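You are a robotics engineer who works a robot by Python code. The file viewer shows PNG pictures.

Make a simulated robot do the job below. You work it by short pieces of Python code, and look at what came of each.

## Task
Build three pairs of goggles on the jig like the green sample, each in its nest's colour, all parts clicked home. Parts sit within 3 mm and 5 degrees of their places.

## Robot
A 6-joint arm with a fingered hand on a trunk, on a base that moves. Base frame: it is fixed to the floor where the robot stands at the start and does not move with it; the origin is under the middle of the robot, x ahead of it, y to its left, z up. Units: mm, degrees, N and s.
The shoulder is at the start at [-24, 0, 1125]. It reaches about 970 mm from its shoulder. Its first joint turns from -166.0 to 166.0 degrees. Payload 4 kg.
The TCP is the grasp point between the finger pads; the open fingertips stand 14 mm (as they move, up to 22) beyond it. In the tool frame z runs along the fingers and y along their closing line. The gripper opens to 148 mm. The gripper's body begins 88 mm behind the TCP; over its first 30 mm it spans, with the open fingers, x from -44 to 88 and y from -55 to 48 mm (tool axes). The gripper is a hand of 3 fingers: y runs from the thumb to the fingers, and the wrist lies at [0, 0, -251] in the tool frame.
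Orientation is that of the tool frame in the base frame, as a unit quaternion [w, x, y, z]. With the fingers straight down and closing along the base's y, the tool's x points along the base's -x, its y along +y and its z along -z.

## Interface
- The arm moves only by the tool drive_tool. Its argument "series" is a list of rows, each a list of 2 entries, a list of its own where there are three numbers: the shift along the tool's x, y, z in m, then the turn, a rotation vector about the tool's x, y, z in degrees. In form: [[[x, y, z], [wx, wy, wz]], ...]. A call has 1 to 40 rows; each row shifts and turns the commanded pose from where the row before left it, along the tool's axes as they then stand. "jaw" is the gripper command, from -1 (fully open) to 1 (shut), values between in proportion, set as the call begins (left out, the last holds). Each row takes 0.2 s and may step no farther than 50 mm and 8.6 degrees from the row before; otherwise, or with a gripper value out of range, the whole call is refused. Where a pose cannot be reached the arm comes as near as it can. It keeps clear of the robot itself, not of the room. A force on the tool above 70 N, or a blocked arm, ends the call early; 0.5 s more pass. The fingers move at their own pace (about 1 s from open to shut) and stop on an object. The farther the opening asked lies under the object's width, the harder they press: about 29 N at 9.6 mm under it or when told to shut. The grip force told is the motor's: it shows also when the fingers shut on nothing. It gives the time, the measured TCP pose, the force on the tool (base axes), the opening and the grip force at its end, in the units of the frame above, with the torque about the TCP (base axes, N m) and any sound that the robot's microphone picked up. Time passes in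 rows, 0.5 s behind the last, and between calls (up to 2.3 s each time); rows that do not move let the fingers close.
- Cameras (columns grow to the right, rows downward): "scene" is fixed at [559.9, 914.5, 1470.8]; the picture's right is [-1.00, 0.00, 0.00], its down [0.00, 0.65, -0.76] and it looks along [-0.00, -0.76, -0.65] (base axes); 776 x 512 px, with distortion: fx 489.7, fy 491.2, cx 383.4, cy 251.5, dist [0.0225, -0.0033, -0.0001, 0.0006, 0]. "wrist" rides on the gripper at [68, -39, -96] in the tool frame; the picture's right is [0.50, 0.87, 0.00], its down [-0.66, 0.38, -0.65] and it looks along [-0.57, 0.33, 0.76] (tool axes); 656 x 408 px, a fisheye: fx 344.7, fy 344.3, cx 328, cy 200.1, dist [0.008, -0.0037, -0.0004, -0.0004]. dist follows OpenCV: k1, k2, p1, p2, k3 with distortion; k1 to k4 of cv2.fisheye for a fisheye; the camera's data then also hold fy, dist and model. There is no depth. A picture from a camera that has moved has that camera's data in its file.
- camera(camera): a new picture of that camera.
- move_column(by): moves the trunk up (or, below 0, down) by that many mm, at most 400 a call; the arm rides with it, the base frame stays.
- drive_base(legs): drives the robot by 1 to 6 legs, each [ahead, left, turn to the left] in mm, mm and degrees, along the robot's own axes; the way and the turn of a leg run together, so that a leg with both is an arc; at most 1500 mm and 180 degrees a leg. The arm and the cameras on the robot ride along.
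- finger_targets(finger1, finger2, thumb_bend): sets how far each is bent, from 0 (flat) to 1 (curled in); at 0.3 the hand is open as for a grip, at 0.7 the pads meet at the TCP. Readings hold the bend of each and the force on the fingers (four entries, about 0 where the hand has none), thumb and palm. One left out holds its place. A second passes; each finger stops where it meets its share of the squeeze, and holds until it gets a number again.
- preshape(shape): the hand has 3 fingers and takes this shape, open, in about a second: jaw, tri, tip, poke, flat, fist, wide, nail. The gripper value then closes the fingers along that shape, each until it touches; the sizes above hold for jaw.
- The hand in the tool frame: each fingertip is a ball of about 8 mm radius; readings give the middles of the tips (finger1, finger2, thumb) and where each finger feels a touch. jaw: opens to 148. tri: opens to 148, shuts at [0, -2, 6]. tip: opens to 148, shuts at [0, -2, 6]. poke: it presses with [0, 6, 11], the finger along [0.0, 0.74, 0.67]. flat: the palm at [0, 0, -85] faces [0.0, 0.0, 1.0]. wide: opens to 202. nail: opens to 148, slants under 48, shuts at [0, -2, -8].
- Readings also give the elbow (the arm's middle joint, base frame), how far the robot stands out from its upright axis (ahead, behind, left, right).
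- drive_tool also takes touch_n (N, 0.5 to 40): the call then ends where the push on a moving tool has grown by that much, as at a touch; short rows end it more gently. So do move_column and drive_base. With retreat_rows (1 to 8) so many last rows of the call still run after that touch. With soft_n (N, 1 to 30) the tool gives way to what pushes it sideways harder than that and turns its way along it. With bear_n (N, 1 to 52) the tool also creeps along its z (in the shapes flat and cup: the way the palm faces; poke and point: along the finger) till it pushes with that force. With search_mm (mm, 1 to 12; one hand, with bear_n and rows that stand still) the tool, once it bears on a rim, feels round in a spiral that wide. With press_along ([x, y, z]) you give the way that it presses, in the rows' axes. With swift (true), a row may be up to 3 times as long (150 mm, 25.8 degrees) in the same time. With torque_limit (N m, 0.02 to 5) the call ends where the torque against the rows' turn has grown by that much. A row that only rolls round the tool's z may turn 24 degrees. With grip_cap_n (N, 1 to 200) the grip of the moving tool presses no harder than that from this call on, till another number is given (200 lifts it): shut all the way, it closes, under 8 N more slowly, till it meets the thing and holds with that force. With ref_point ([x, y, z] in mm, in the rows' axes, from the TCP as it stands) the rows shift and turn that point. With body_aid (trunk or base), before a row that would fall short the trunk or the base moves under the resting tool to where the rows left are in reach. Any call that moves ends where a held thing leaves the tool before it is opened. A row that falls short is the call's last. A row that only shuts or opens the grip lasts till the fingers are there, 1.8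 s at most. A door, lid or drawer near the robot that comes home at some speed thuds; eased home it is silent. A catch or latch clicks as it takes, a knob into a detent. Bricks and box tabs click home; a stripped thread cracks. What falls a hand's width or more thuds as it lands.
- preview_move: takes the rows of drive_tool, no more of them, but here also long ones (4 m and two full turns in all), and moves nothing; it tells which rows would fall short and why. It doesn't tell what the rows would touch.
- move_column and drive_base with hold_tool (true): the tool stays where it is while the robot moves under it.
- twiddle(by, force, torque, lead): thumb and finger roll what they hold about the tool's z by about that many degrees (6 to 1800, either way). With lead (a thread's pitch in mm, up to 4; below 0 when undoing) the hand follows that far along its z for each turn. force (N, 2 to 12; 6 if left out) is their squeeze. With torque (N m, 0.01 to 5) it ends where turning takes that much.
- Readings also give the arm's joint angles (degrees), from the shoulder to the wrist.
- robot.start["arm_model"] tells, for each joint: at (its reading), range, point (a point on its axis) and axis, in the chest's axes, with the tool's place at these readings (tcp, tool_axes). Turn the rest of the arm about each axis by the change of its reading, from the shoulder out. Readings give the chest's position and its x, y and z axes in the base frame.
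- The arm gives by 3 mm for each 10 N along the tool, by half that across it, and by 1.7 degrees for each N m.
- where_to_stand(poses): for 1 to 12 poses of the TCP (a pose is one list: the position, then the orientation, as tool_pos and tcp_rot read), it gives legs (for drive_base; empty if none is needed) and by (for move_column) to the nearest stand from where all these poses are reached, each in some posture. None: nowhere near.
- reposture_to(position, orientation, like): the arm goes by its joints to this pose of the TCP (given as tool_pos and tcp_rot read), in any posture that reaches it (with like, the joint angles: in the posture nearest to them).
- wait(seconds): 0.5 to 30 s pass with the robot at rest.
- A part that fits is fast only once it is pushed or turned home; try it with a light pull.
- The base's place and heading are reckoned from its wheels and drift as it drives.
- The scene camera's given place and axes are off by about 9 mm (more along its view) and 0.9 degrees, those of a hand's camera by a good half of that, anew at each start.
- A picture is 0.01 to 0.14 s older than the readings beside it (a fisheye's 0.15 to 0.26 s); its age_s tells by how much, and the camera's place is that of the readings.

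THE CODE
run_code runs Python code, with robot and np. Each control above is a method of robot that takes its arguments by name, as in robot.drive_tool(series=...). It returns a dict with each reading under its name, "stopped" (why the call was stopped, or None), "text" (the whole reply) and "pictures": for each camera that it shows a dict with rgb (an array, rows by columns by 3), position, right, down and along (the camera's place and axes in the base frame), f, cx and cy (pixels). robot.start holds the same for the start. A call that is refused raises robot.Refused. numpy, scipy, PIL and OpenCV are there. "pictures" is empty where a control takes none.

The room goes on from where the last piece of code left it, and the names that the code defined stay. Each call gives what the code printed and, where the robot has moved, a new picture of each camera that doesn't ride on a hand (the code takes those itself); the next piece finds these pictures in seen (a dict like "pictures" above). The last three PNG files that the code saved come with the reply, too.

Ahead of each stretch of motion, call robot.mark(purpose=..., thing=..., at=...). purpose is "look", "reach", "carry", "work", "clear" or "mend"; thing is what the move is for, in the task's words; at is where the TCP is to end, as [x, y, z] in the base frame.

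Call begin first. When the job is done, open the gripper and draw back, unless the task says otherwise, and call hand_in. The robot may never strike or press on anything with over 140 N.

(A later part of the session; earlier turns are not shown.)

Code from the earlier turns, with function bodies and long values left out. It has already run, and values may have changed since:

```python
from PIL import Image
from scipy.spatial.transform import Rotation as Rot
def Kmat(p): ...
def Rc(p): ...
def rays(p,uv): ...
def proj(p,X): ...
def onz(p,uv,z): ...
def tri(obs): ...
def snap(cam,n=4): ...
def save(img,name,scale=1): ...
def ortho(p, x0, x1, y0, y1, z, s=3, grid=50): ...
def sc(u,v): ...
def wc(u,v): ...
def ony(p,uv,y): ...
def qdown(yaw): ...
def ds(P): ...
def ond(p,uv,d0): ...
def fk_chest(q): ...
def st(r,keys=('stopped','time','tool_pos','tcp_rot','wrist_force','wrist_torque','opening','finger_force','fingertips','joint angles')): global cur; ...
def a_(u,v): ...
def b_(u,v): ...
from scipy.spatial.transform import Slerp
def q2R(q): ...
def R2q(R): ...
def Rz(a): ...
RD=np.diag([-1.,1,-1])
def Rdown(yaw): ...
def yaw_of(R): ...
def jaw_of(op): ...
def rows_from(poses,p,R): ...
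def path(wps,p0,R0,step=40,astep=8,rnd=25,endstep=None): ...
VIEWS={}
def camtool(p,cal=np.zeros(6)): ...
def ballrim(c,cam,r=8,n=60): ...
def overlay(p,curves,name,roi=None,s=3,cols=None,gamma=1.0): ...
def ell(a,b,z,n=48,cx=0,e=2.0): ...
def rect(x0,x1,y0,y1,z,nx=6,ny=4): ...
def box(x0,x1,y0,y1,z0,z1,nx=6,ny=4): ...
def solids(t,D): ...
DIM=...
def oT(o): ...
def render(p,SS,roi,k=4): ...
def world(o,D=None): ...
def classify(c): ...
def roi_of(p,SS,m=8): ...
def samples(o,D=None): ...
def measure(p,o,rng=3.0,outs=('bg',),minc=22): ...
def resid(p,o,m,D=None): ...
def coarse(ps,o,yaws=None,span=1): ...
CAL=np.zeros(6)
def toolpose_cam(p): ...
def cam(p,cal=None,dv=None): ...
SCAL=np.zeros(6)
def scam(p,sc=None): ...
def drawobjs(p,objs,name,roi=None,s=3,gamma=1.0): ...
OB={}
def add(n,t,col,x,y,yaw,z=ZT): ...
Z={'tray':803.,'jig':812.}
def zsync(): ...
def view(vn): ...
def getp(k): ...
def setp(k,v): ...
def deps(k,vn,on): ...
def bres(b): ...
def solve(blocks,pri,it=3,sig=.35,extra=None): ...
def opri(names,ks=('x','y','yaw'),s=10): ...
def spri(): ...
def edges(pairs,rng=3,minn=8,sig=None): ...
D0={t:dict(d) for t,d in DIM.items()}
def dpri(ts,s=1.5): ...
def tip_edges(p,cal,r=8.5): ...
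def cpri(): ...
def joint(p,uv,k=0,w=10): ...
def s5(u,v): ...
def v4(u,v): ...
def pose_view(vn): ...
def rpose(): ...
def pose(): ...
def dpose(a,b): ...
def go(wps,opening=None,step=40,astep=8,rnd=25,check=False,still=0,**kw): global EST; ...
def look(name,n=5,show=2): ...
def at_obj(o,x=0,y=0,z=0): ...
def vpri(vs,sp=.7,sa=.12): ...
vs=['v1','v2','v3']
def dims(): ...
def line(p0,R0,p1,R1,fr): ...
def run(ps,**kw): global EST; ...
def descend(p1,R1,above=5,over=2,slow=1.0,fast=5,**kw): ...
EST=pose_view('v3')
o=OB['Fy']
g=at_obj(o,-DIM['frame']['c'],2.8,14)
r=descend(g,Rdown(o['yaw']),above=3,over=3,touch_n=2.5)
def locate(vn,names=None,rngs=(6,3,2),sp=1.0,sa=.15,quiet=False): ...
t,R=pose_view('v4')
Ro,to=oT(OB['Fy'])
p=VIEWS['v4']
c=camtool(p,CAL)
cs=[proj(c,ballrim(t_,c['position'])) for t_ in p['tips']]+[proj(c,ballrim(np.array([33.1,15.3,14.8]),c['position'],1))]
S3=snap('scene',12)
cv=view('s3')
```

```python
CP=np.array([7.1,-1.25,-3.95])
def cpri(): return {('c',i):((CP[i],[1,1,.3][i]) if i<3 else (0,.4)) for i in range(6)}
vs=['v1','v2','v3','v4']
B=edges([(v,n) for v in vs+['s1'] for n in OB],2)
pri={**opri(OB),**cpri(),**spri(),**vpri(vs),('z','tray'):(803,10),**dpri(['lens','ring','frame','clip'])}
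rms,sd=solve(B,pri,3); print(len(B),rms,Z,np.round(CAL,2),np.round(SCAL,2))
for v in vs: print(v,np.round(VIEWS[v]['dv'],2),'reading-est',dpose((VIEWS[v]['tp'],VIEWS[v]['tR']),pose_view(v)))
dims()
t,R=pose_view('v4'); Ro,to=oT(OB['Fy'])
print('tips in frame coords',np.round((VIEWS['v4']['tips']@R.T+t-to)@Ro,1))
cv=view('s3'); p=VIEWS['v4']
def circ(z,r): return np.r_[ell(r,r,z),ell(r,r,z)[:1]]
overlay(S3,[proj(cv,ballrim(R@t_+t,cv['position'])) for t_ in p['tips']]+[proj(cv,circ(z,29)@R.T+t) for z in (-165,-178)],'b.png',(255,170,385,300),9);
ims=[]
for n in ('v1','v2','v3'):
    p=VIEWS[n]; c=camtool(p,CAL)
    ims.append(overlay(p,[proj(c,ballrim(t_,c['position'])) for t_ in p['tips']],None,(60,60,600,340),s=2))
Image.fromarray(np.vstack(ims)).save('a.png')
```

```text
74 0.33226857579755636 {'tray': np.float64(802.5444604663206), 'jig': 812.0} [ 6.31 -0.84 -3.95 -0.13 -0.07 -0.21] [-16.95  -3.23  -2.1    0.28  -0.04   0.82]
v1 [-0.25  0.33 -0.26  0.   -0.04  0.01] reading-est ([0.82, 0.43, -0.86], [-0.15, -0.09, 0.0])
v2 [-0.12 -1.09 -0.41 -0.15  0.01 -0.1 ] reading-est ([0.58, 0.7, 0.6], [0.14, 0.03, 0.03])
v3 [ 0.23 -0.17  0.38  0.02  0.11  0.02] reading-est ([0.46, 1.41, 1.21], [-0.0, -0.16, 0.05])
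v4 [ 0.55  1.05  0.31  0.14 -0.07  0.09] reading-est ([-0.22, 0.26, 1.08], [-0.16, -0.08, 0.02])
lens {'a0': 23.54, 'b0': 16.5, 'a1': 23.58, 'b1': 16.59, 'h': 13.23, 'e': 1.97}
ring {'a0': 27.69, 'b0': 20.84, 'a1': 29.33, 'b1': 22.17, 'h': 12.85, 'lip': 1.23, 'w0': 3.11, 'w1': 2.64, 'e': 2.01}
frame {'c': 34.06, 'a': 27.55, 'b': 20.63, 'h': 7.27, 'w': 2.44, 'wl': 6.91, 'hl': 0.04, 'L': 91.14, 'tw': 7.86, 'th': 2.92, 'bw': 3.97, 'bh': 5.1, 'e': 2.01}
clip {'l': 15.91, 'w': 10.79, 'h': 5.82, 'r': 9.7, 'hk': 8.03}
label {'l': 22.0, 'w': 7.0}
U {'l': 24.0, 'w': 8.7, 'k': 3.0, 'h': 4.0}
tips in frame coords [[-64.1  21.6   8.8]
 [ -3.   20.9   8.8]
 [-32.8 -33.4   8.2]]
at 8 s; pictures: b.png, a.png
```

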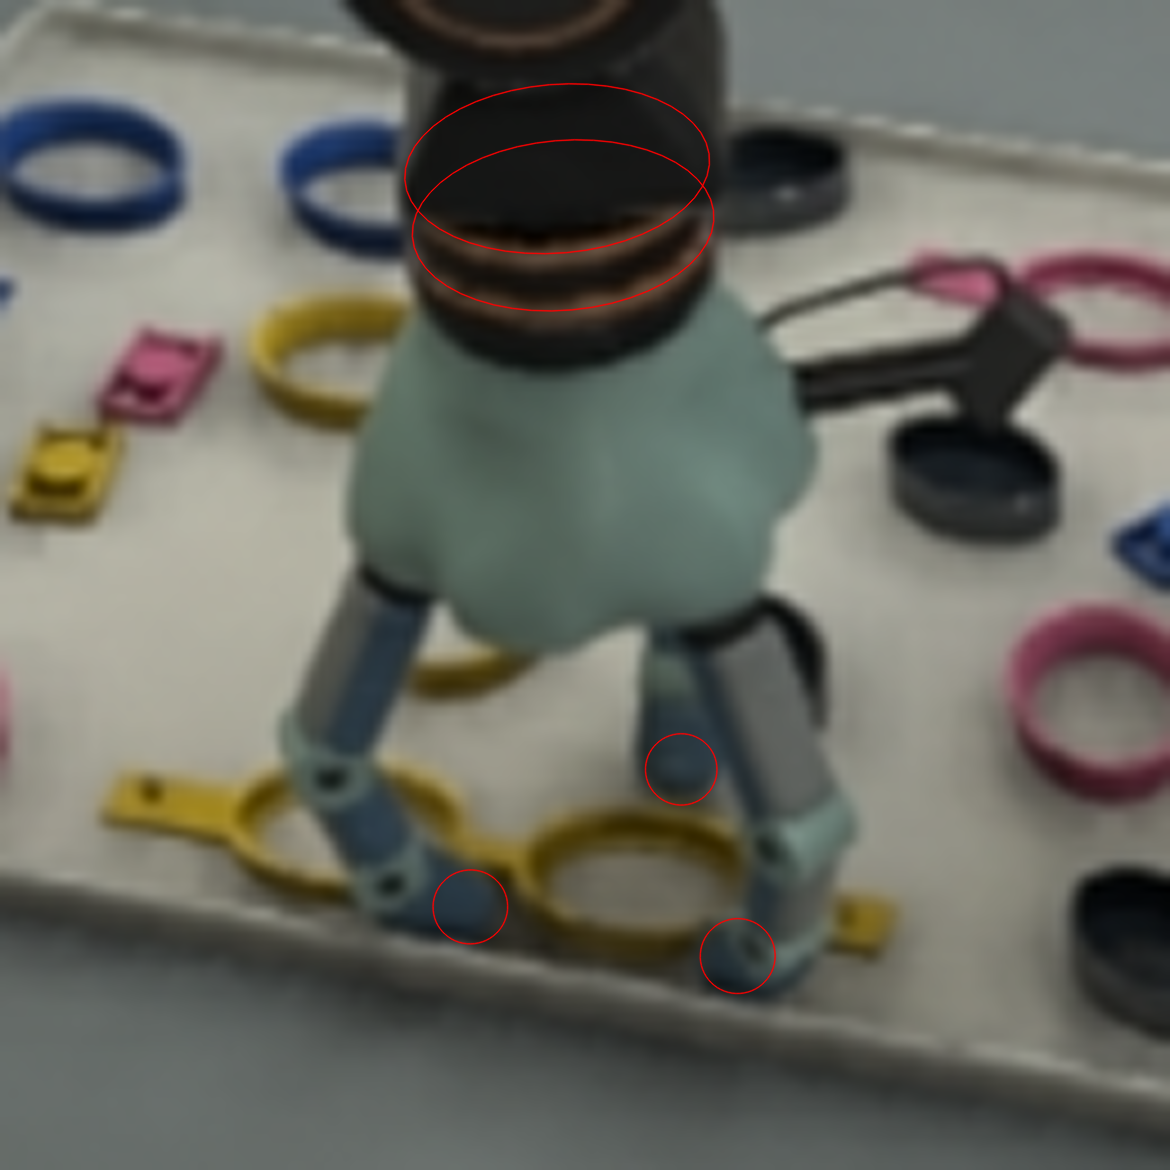

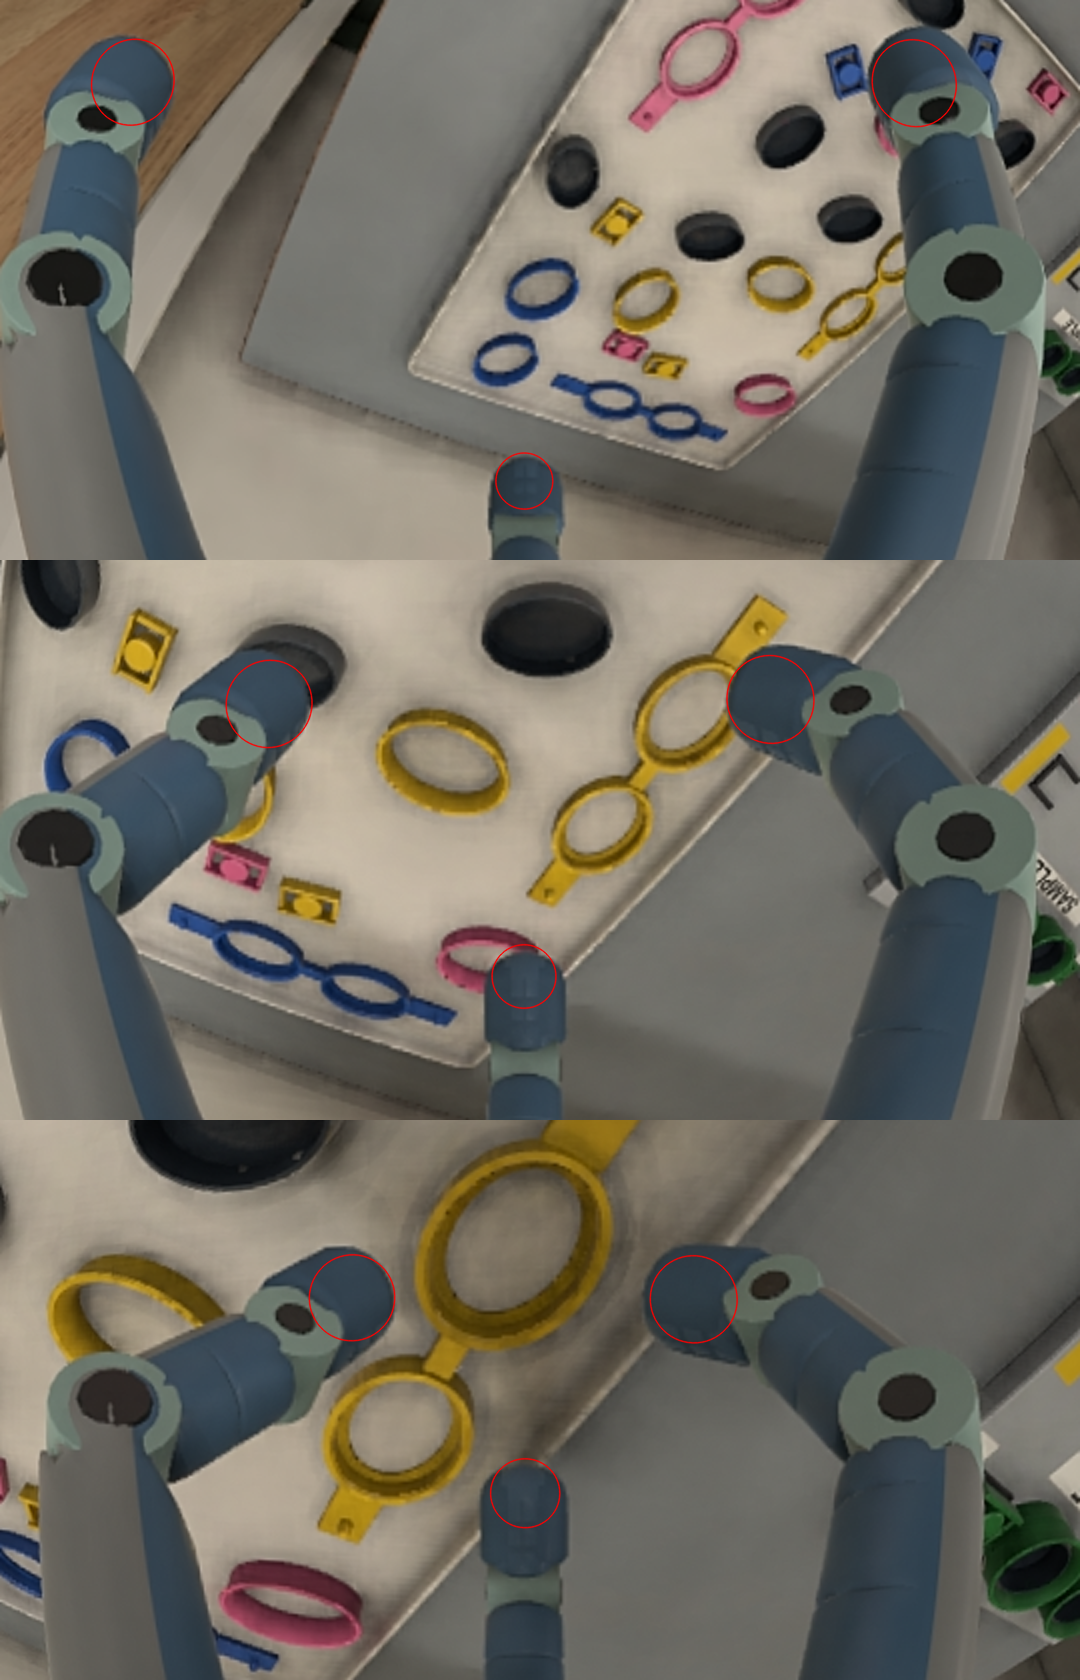

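```python
EST=pose_view('v4')
r=run([EST],jaw=1,grip_cap_n=12); print(r['text'])
look('v5')
Image.fromarray(ortho(view('s1'),460,840,330,680,812,s=3.5)).save('o_jig.png')
```

```text
stopped: None | time: 9.3 | tool_pos: [668.3, 205.9, 818.6] | tcp_rot: [0.002, 0.111, 0.994, 0.0] | wrist_force: [-0.7, -0.5, 0.7] | wrist_torque: [0.01, -0.01, 0.04] | opening: 40.8 | finger_force: 12.6 | fingertips: [[24.3, 16.2, 5.6], [-24.6, 13.8, 4.7], [0.1, -28.2, 6.0]] | joint angles: [-16.7, 37.1, 0.0, 110.4, -5.2, 25.1, -72.6]
   EXTRA {'mean force': [-0.18, 0.2, 0.85], 'touch': [[21.8, 10.7, 6.9], [-20.2, 9.3, 6.7], [2.1, -22.2, 7.3]], "joints allow a turn about the tool's z of": [240.0, -100.0]}
   reading-aim ([-0.22, 0.36, 1.28], [-0.16, -0.08, 0.02])
time: 9.3
tool_pos: [668.3, 205.9, 818.6]
tcp_rot: [0.002, 0.111, 0.994, 0.0]
wrist_force: [-0.7, -0.5, 0.7]
mean force: [-0.18, 0.2, 0.85]
wrist_torque: [0.01, -0.01, 0.04]
opening: 40.8
finger_force: 12.6
shape: jaw
bend: [0.58, 0.6, 0.59]
finger forces: [5.5, 3.7, 0.1, 0.0, 6.0, 0.1]
fingertips: [[24.3, 16.2, 5.6], [-24.6, 13.8, 4.7], [0.1, -28.2, 6.0]]
touch: [[21.8, 10.7, 6.9], [-20.2, 9.3, 6.7], [2.1, -22.2, 7.3]]
joint angles: [-16.7, 37.1, 0.0, 110.4, -5.2, 25.1, -72.6]
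elbow: [490.1, 192.5, 1365.9]
joints allow a turn about the tool's z of: [240.0, -100.0]
trunk travel left (down, up): [-275.0, 42.0]
robot x, y, heading: [221.0, 197.7, -16.7]
stands out: [488.0, 278.0, 342.0, 260.0]
chest position: [167.8, 211.7, 1129.3]
chest axes: [[0.9499, -0.283, -0.1322], [0.2856, 0.9584, 0.0], [0.1267, -0.0378, 0.9912]]
   cam-aim ([-0.63, -0.99, -0.2], [-0.17, 0.05, -0.08])
at 9 s; pictures: scene, v5.png, o_jig.png
```

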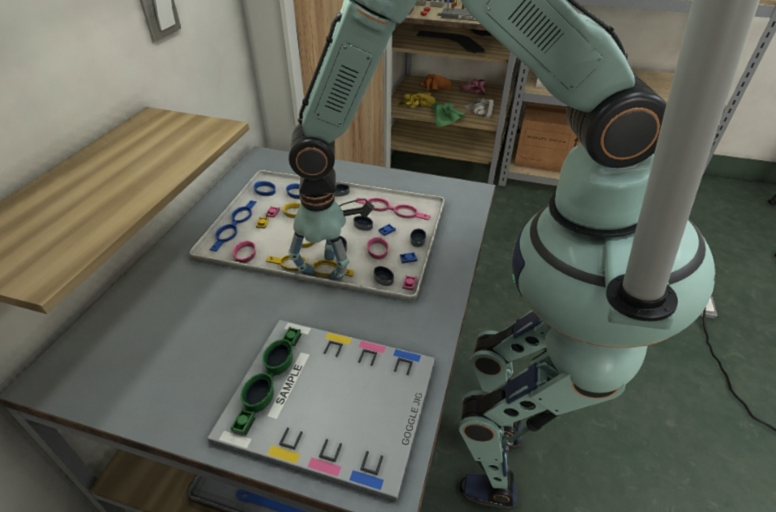

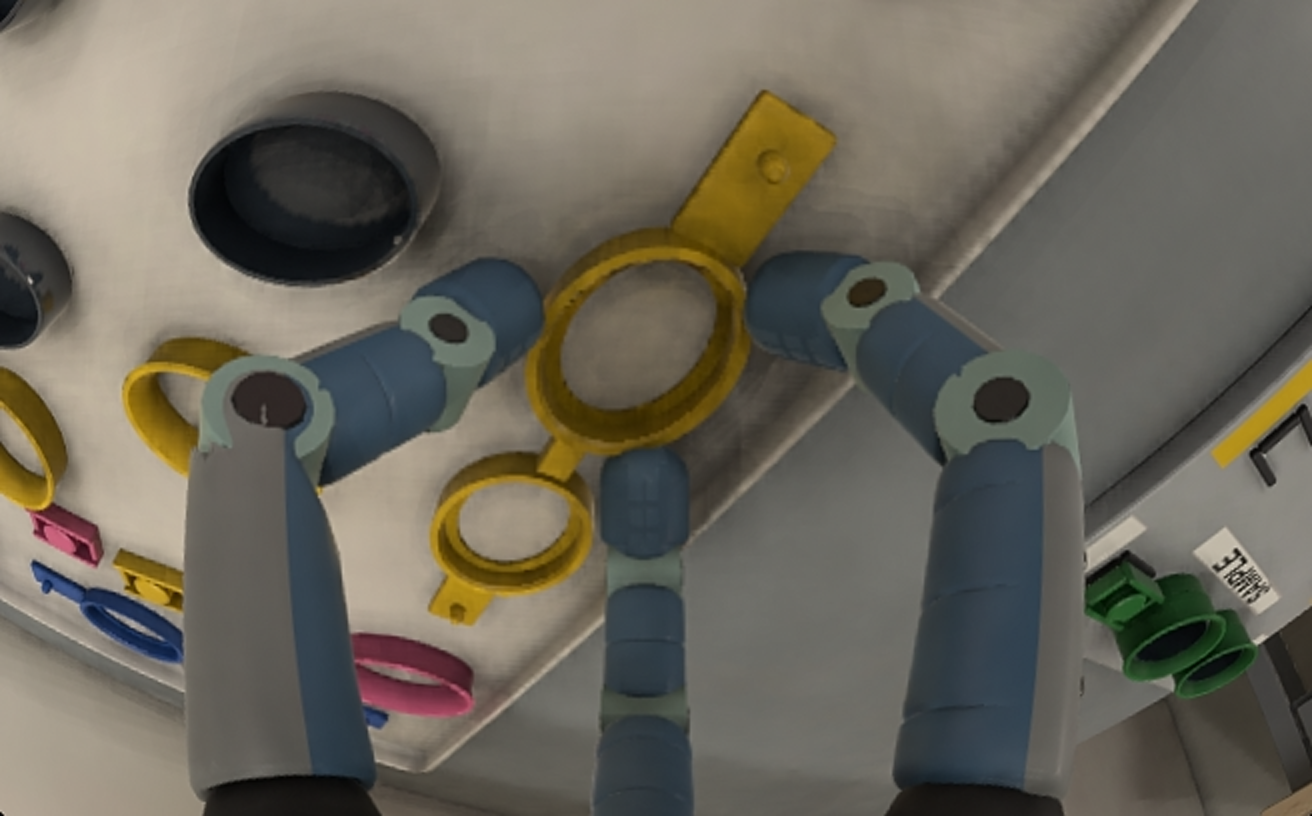

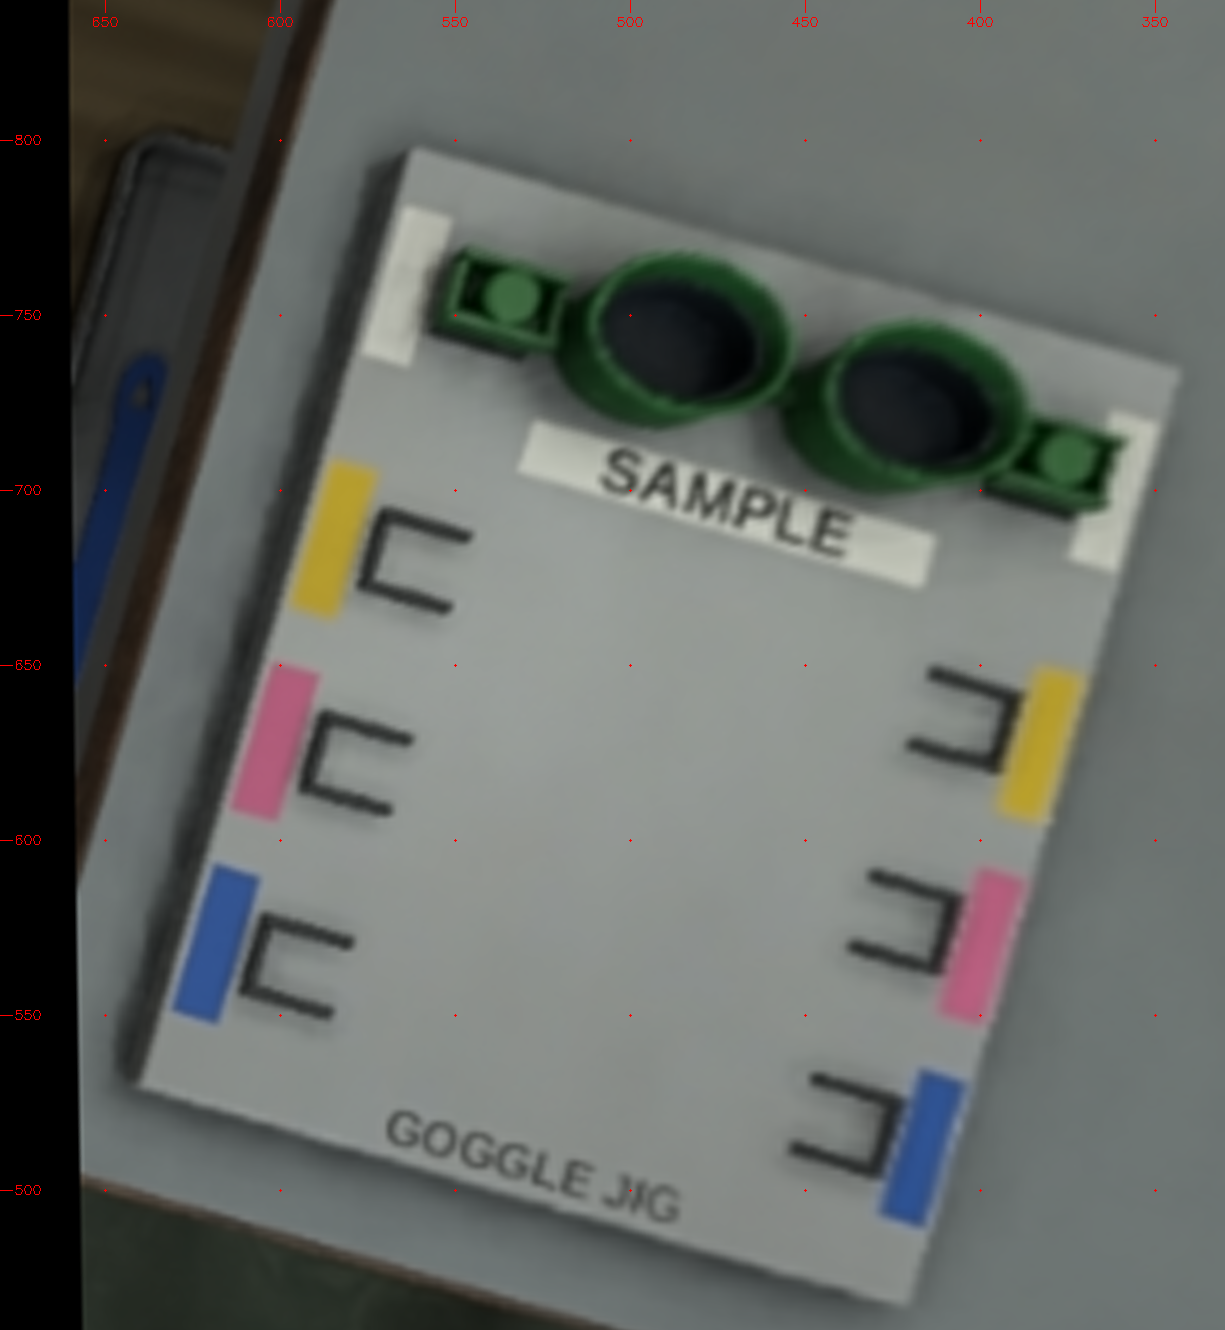

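```python
src3=r'''
_solids0=solids if '_solids0' not in globals() else _solids0
def solids(t,D):
    if t=='none': return []
    if t=='nest':
        S=[]
        for s in (1,-1):
            for cs,m in _solids0('U',D): S.append(([(c+[D['ux'],0,0])*[s,s,1] for c in cs],m))
        return S
    if t=='labels': return [([rect(s*D['lx']-D['w'],s*D['lx']+D['w'],-D['l'],D['l'],0,4,10)],'cap') for s in (1,-1)]
    return _solids0(t,D)
def oT(o):
    R=Rz(o['yaw'])
    if 'rx' in o: R=R@Rot.from_rotvec(np.radians([o['rx'],o['ry'],0])).as_matrix()
    t=np.array([o['x'],o['y'],o['z']],float)
    if 'par' in o:
        Rp,tp=oT(OB[o['par']]); return Rp@R,tp+Rp@t
    return R,t
def anc(on):
    L=[on]
    while 'par' in OB[L[-1]]: L.append(OB[L[-1]]['par'])
    return L
def deps(k,vn,on):
    fish=VIEWS[vn]['model']=='fisheye'
    return (k[0]=='o' and k[1] in anc(on)) or (k[0]=='d' and k[1]==OB[on]['t']) or (k[0]=='z' and OB[anc(on)[-1]].get('on')==k[1]) or (k[0]=='c' and fish) or (k[0]=='s' and not fish) or (k[0]=='v' and k[1]==vn)
def edges(pairs,rng=3,minn=8,sig=None,outs=('bg',)):
    B=[]
    for vn,on in pairs:
        if OB[on]['t']=='none': continue
        p=view(vn); c=(oT(OB[on])[1]-p['position'])@Rc(p)
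        if c[2]<-30 or (c[2]<np.linalg.norm(c)*.35 and OB[on]['t'] not in('nest','labels','frame')): continue
        m=measure(p,OB[on],rng,outs)
        if m is not None and len(m)>=minn: B.append((vn,on,m,sig or (.5 if VIEWS[vn]['model']=='fisheye' else .8)))
    return B
def drawobjs(p,objs,name,roi=None,s=3,gamma=1.0):
    cs=[]
    for o in objs:
        if isinstance(o,str): o=OB[o]
        for c_,m in world(o):
            for c in c_:
                if ((c-p['position'])@Rc(p))[:,2].min()>10: cs.append(proj(p,np.r_[c,c[:1]]))
    return overlay(p,cs,name,roi,s,gamma=gamma)
'''
exec(src3)
DIM['none']={}; DIM['nest']=dict(ux=92,l=24,w=9,k=3,h=3); DIM['labels']=dict(lx=104,w=6.5,l=22)
D0['nest']=dict(DIM['nest']); D0['labels']=dict(DIM['labels']); DIM.pop('U');DIM.pop('label')
OB['J']=dict(t='none',col='',x=599,y=499,z=812,yaw=73.7,on='jig')
for c,y in (('yellow',-60),('pink',0),('blue',60)):
    OB['N'+c[0]]=dict(t='nest',col='dark',x=0,y=y,z=0,yaw=0,par='J'); OB['T'+c[0]]=dict(t='labels',col=c,x=0,y=y,z=0,yaw=0,par='J')
JIG=['Ny','Np','Nb','Ty','Tp','Tb']
for rng in (5,3,2):
    B=edges([(v,n) for v in ['s1','v1','v2','v3','v4'] for n in JIG],rng,minn=5,sig=max(.5,rng/4))
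    pri={**opri(['J']),('z','jig'):(812,5),**dpri(['nest','labels']),**{('o',n,'y'):(OB[n]['y'],.5) for n in ('Ny','Nb','Ty','Tb')}}
    rms,sd=solve(B,pri,2); print([(b[0],b[1],len(b[2])) for b in B],rms,Z,OB['J'])
dims(); print([OB[n]['y'] for n in JIG])
drawobjs(view('s1'),JIG,'a.png',(200,310,450,500),5)
ims=[drawobjs(view(v),JIG,None,(540,100,656,280),4) for v in ('v1','v2','v3')]
Image.fromarray(np.hstack(ims)).save('b.png')
```

```text
[('s1', 'Ny', 71), ('s1', 'Np', 82), ('s1', 'Nb', 115), ('s1', 'Ty', 37), ('s1', 'Tp', 40), ('s1', 'Tb', 18), ('v1', 'Ny', 111), ('v1', 'Np', 107), ('v1', 'Nb', 51), ('v1', 'Ty', 22), ('v1', 'Tp', 24), ('v1', 'Tb', 11), ('v2', 'Ny', 119), ('v2', 'Np', 39), ('v2', 'Ty', 34), ('v2', 'Tp', 22), ('v2', 'Tb', 6), ('v3', 'Ny', 47), ('v3', 'Ty', 31), ('v4', 'Ny', 33), ('v4', 'Ty', 16)] 0.264244174445329 {'tray': np.float64(802.5444604663206), 'jig': np.float64(810.4213484372999)} {'t': 'none', 'col': '', 'x': np.float64(599.2595338552521), 'y': np.float64(499.67189152076656), 'z': np.float64(810.4213484372999), 'yaw': np.float64(73.82286540138583), 'on': 'jig'}
[('s1', 'Ny', 78), ('s1', 'Np', 112), ('s1', 'Nb', 135), ('s1', 'Ty', 35), ('s1', 'Tp', 41), ('s1', 'Tb', 22), ('v1', 'Ny', 113), ('v1', 'Np', 110), ('v1', 'Nb', 62), ('v1', 'Ty', 22), ('v1', 'Tp', 23), ('v1', 'Tb', 11), ('v2', 'Ny', 126), ('v2', 'Np', 48), ('v2', 'Ty', 34), ('v2', 'Tp', 23), ('v3', 'Ny', 54), ('v3', 'Ty', 33), ('v4', 'Ny', 36), ('v4', 'Ty', 18)] 0.24775353537004663 {'tray': np.float64(802.5444604663206), 'jig': np.float64(810.4842641073307)} {'t': 'none', 'col': '', 'x': np.float64(599.2652007593056), 'y': np.float64(499.68521054882757), 'z': np.float64(810.4842641073307), 'yaw': np.float64(73.82854268177508), 'on': 'jig'}
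[('s1', 'Ny', 84), ('s1', 'Np', 117), ('s1', 'Nb', 136), ('s1', 'Ty', 36), ('s1', 'Tp', 42), ('s1', 'Tb', 23), ('v1', 'Ny', 114), ('v1', 'Np', 112), ('v1', 'Nb', 64), ('v1', 'Ty', 22), ('v1', 'Tp', 23), ('v1', 'Tb', 12), ('v2', 'Ny', 126), ('v2', 'Np', 50), ('v2', 'Ty', 33), ('v2', 'Tp', 23), ('v2', 'Tb', 5), ('v3', 'Ny', 56), ('v3', 'Ty', 33), ('v4', 'Ny', 37), ('v4', 'Ty', 19)] 0.24224425892533924 {'tray': np.float64(802.5444604663206), 'jig': np.float64(810.5358286391844)} {'t': 'none', 'col': '', 'x': np.float64(599.2599593776605), 'y': np.float64(499.6656401680167), 'z': np.float64(810.5358286391844), 'yaw': np.float64(73.82742062907154), 'on': 'jig'}
lens {'a0': 23.54, 'b0': 16.5, 'a1': 23.58, 'b1': 16.59, 'h': 13.23, 'e': 1.97}
ring {'a0': 27.69, 'b0': 20.84, 'a1': 29.33, 'b1': 22.17, 'h': 12.85, 'lip': 1.23, 'w0': 3.11, 'w1': 2.64, 'e': 2.01}
frame {'c': 34.06, 'a': 27.55, 'b': 20.63, 'h': 7.27, 'w': 2.44, 'wl': 6.91, 'hl': 0.04, 'L': 91.14, 'tw': 7.86, 'th': 2.92, 'bw': 3.97, 'bh': 5.1, 'e': 2.01}
clip {'l': 15.91, 'w': 10.79, 'h': 5.82, 'r': 9.7, 'hk': 8.03}
none {}
nest {'ux': 91.5, 'l': 23.29, 'w': 8.39, 'k': 3.99, 'h': 2.05}
labels {'lx': 105.41, 'w': 6.82, 'l': 21.73}
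[np.float64(-60.120138443640805), 0, np.float64(60.33693598869018), np.float64(-60.088661091105266), 0, np.float64(60.401695092572396)]
at 9 s; pictures: a.png, b.png
```

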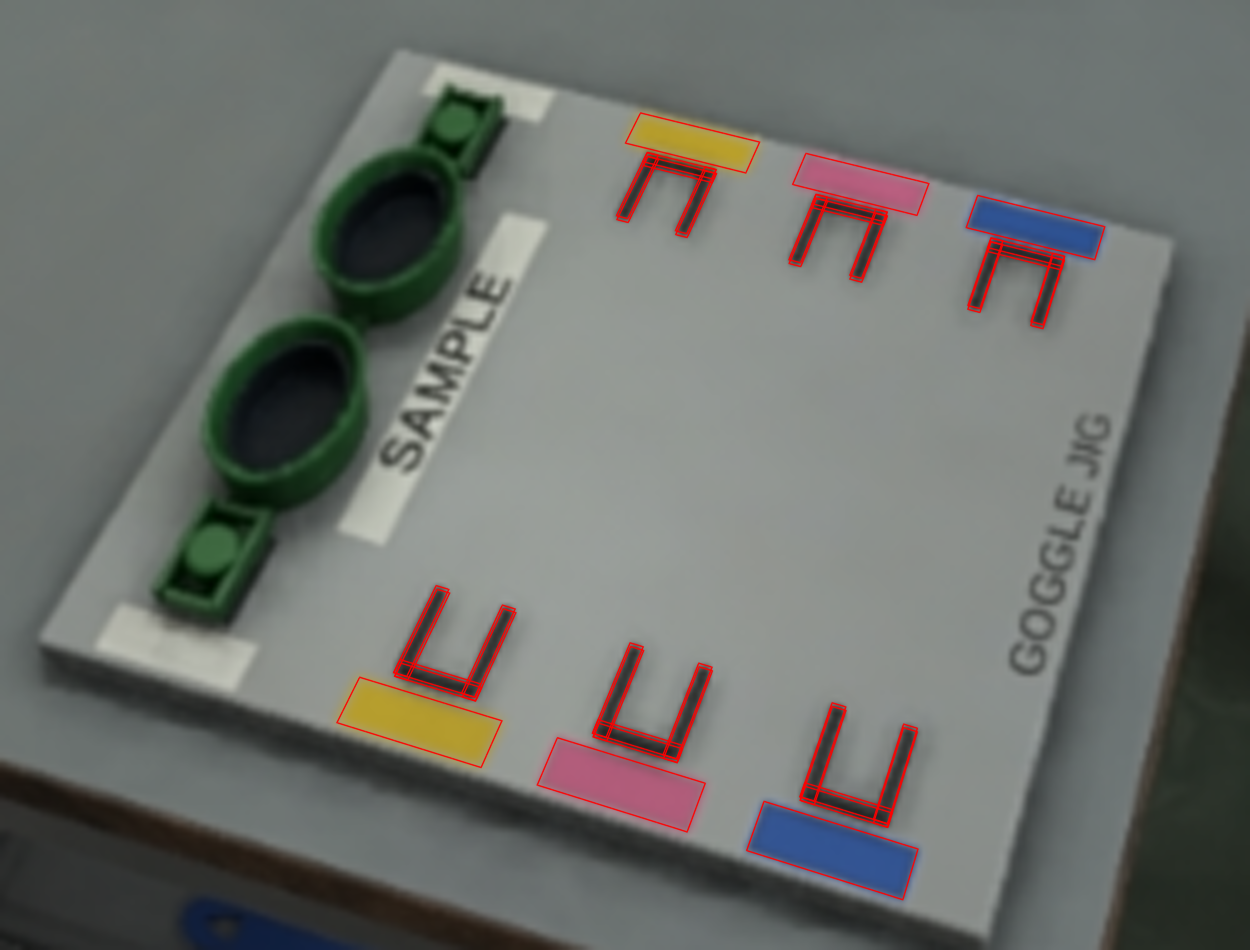

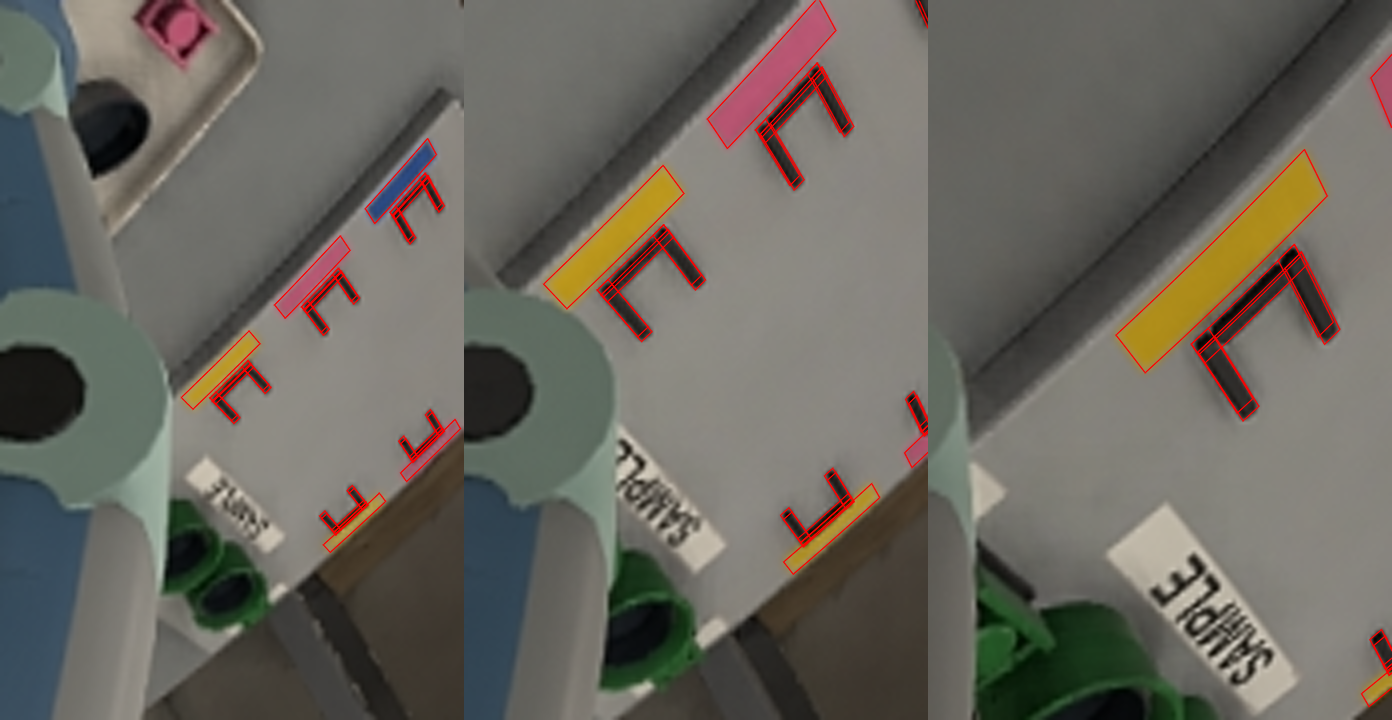

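```python
def setT(o,R,t):
    # write a world pose into object o (with tilt)
    o.pop('par',None); o.pop('on',None); o.pop('dz',None)
    yaw=np.degrees(np.arctan2(R[1,0]-R[0,1],R[0,0]+R[1,1])); rv=np.degrees(Rot.from_matrix(Rz(-yaw)@R).as_rotvec())
    o.update(x=float(t[0]),y=float(t[1]),z=float(t[2]),yaw=float(yaw+rv[2]),rx=float(rv[0]),ry=float(rv[1]))
def grab(n,vn):
    global HELD
    t,R=pose_view(vn); Ro,to=oT(OB[n]); HELD=(n,R.T@Ro,R.T@(to-t))
    e=Rot.from_matrix(RD.T@HELD[1]).as_euler('xyz',degrees=True)
    print('   in hand',n,np.round(HELD[2],2),np.round(e,2))
def put_held(tp):
    n,Rh,th=HELD; setT(OB[n],tp[1]@Rh,tp[0]+tp[1]@th)
def tool_for(Ro,to):
    n,Rh,th=HELD; R=Ro@Rh.T; return to-R@th,R
def fit_obj(n,vn,ks={'x':3,'y':3,'yaw':5},rngs=(5,3,2),outs=('bg',)):
    pri={('o',n,k):(OB[n][k],s) for k,s in ks.items()}
    for rng in rngs:
        B=edges([(vn,n)],rng,sig=max(.5,rng/5),outs=outs); rms,sd=solve(B,pri,2)
    print('   fit',n,len(B[0][2]),round(rms,2),{k:(round(OB[n][k]-pri[('o',n,k)][0],2),round(sd[('o',n,k)],2)) for k in ks})
VIEWS['v5']['dv']=VIEWS['v4']['dv'].copy()
locate('v5',[n for n in OB if n!='Fy'])
fit_obj('Fy','v5'); grab('Fy','v5'); EST=pose_view('v5')
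Rn,tn=oT(OB['Ny']); Rn=Rn@Rz(180)
tp,Rp=tool_for(Rn,tn+[0,0,14]); print(tp,yaw_of(Rp))
p0,R0=EST
wps=[(p0+[0,0,45],R0),(tp+[0,-25,35],Rp),(tp,Rp)]
robot.mark(purpose='carry',thing='yellow frame',at=list(tp-[0,0,14]))
go(wps,check=True)
go(wps,rnd=20)
look('v6');
```

```text
locate v5 [('L4', 40), ('L5', 23), ('Ry1', 43), ('Ry2', 34), ('Rp2', 45), ('Fb', 40), ('Cy2', 19), ('Cp1', 19), ('Ny', 37), ('Ty', 17)] 0.31 [ 0.63  0.91  0.46  0.13 -0.11  0.08] est-aim ([0.01, -0.08, 0.26], [-0.04, -0.06, -0.0])
   fit Fy 231 0.37 {'x': (np.float64(0.32), np.float64(0.04)), 'y': (np.float64(0.78), np.float64(0.02)), 'yaw': (np.float64(0.28), np.float64(0.03))}
   in hand Fy [-33.63  -1.99  15.14] [-0.15  0.18 -0.08]
[668.20956883 514.73481579 839.57180841] -106.09230669984505
16 every row is in reach
fingertips at the last pose, as now bent (base frame): [[692.0, 534.0, 835.0], [677.0, 487.0, 836.0], [643.0, 522.0, 835.0]]
stopped: None | time: 12.9 | tool_pos: [670.2, 514.9, 839.8] | tcp_rot: [-0.001, 0.799, 0.602, 0.0] | wrist_force: [-1.4, 0.3, -0.3] | wrist_torque: [-0.04, -0.01, 0.0] | opening: 37.6 | finger_force: 12.1 | fingertips: [[18.9, 12.7, 3.4], [-18.4, 11.3, 3.2], [0.1, -23.5, 5.2]] | joint angles: [-49.8, 46.2, 0.0, 88.9, -8.8, 40.4, 55.8]
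   EXTRA {'touch': [[19.7, 8.0, 13.1], [-18.3, 6.4, 12.4], [2.3, -26.5, 13.3]], "joints allow a turn about the tool's z of": [110.0, -230.0]}
   reading-aim ([1.99, 0.17, 0.23], [0.31, 0.16, 0.08])
   cam-aim ([1.1, -1.1, -0.08], [0.2, 0.19, -0.02])
at 13 s; pictures: scene, v6.png
```

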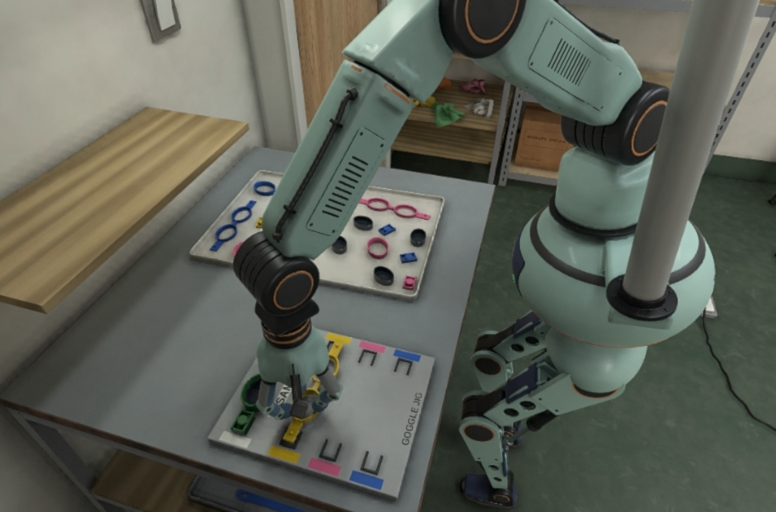

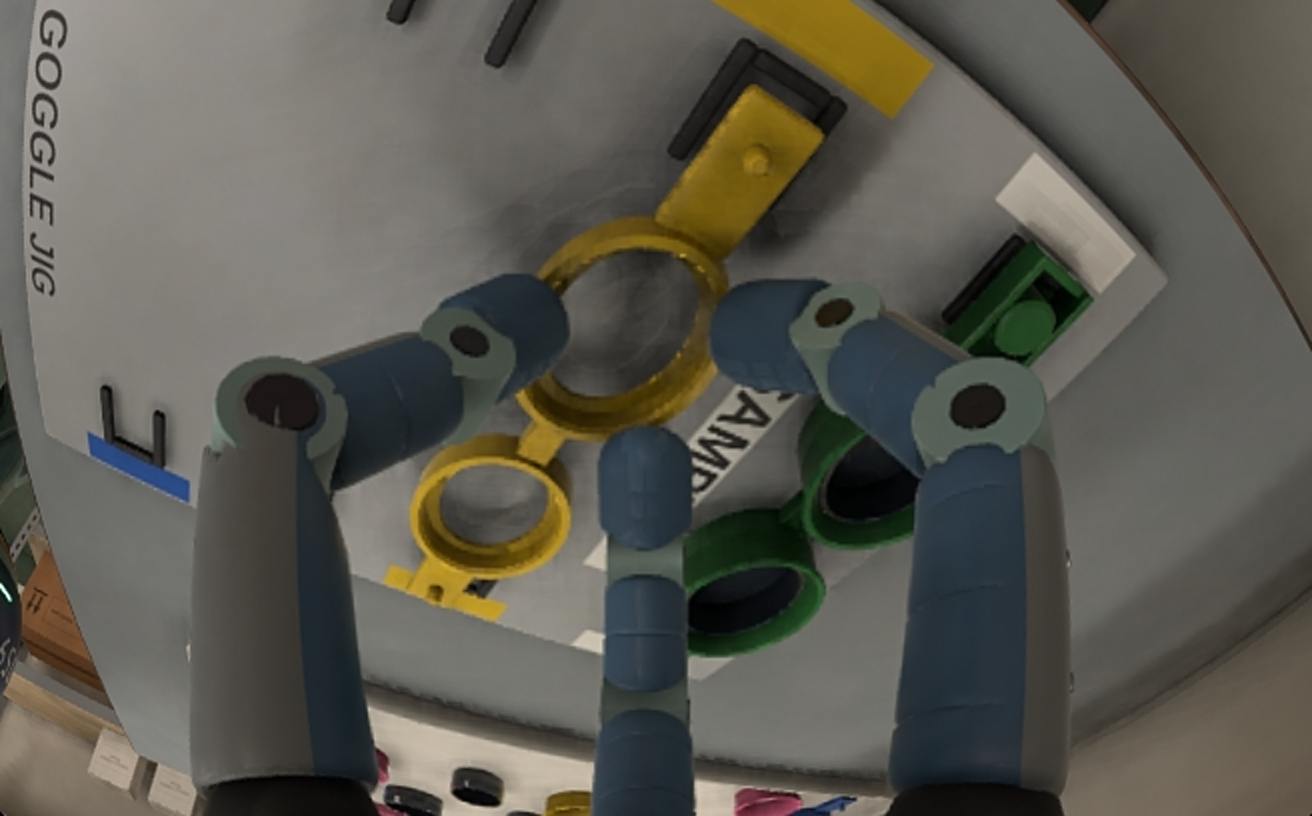

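```python
print(cur['text'])
locate('v6',JIG+['L3','L1','Rp1'],rngs=(8,5,3,2),sp=2,sa=.3)
put_held(pose_view('v6'))
fit_obj('Fy','v6',{'x':4,'y':4,'z':6,'yaw':4,'rx':8,'ry':5},rngs=(10,7,4,2,2)); grab('Fy','v6')
drawobjs(view('v6'),JIG+['Fy'],'a.png',(160,0,500,330),4,gamma=.75)
S4=snap('scene',12); VIEWS['s4']=S4
a=drawobjs(view('s4'),['Fy'],None,(240,320,380,470),6); b=drawobjs(view('s4'),[],None,(240,320,380,470),6)
Image.fromarray(np.hstack([a,b])).save('b.png'); print(OB['Fy'])
```

```text
time: 12.9
tool_pos: [670.2, 514.9, 839.8]
tcp_rot: [-0.001, 0.799, 0.602, 0.0]
wrist_force: [-1.4, 0.3, -0.3]
wrist_torque: [-0.04, -0.01, 0.0]
opening: 37.6
finger_force: 12.1
shape: jaw
bend: [0.63, 0.64, 0.6]
finger forces: [6.2, 5.3, 0.0, 0.1, 8.2, 0.0]
fingertips: [[18.9, 12.7, 3.4], [-18.4, 11.3, 3.2], [0.1, -23.5, 5.2]]
touch: [[19.7, 8.0, 13.1], [-18.3, 6.4, 12.4], [2.3, -26.5, 13.3]]
joint angles: [-49.8, 46.2, 0.0, 88.9, -8.8, 40.4, 55.8]
elbow: [473.1, 356.7, 1329.2]
joints allow a turn about the tool's z of: [110.0, -230.0]
trunk travel left (down, up): [-275.0, 42.0]
robot x, y, heading: [220.9, 197.7, -16.7]
stands out: [398.0, 278.0, 528.0, 260.0]
chest position: [167.8, 211.8, 1129.3]
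chest axes: [[0.9499, -0.2831, -0.1322], [0.2856, 0.9584, -0.0001], [0.1267, -0.0377, 0.9912]]
   locate v6 [('Np', 11), ('Nb', 34), ('Ty', 34), ('Tb', 19), ('L3', 23), ('Rp1', 16)] 0.39 [-0.35  1.35  0.55  0.09  0.09  0.09] est-aim ([0.75, 0.24, 0.47], [0.29, 0.28, 0.07])
   fit Fy 117 0.43 {'x': (np.float64(-4.96), np.float64(0.04)), 'y': (np.float64(0.78), np.float64(0.25)), 'z': (np.float64(-3.04), np.float64(0.25)), 'yaw': (np.float64(-1.98), np.float64(0.07)), 'rx': (np.float64(1.31), np.float64(0.33)), 'ry': (np.float64(0.88), np.float64(0.13))}
   in hand Fy [-34.24  -6.96  18.19] [ 1.16  1.07 -2.05]
{'t': 'frame', 'col': 'yellow', 'x': np.float64(652.7488307813567), 'y': np.float64(484.0089930683382), 'z': np.float64(821.8622257435356), 'yaw': np.float64(-108.08607210075995), 'rx': np.float64(0.9556087304277607), 'ry': np.float64(1.0735507645178453)}
at 13 s; pictures: a.png, b.png
```

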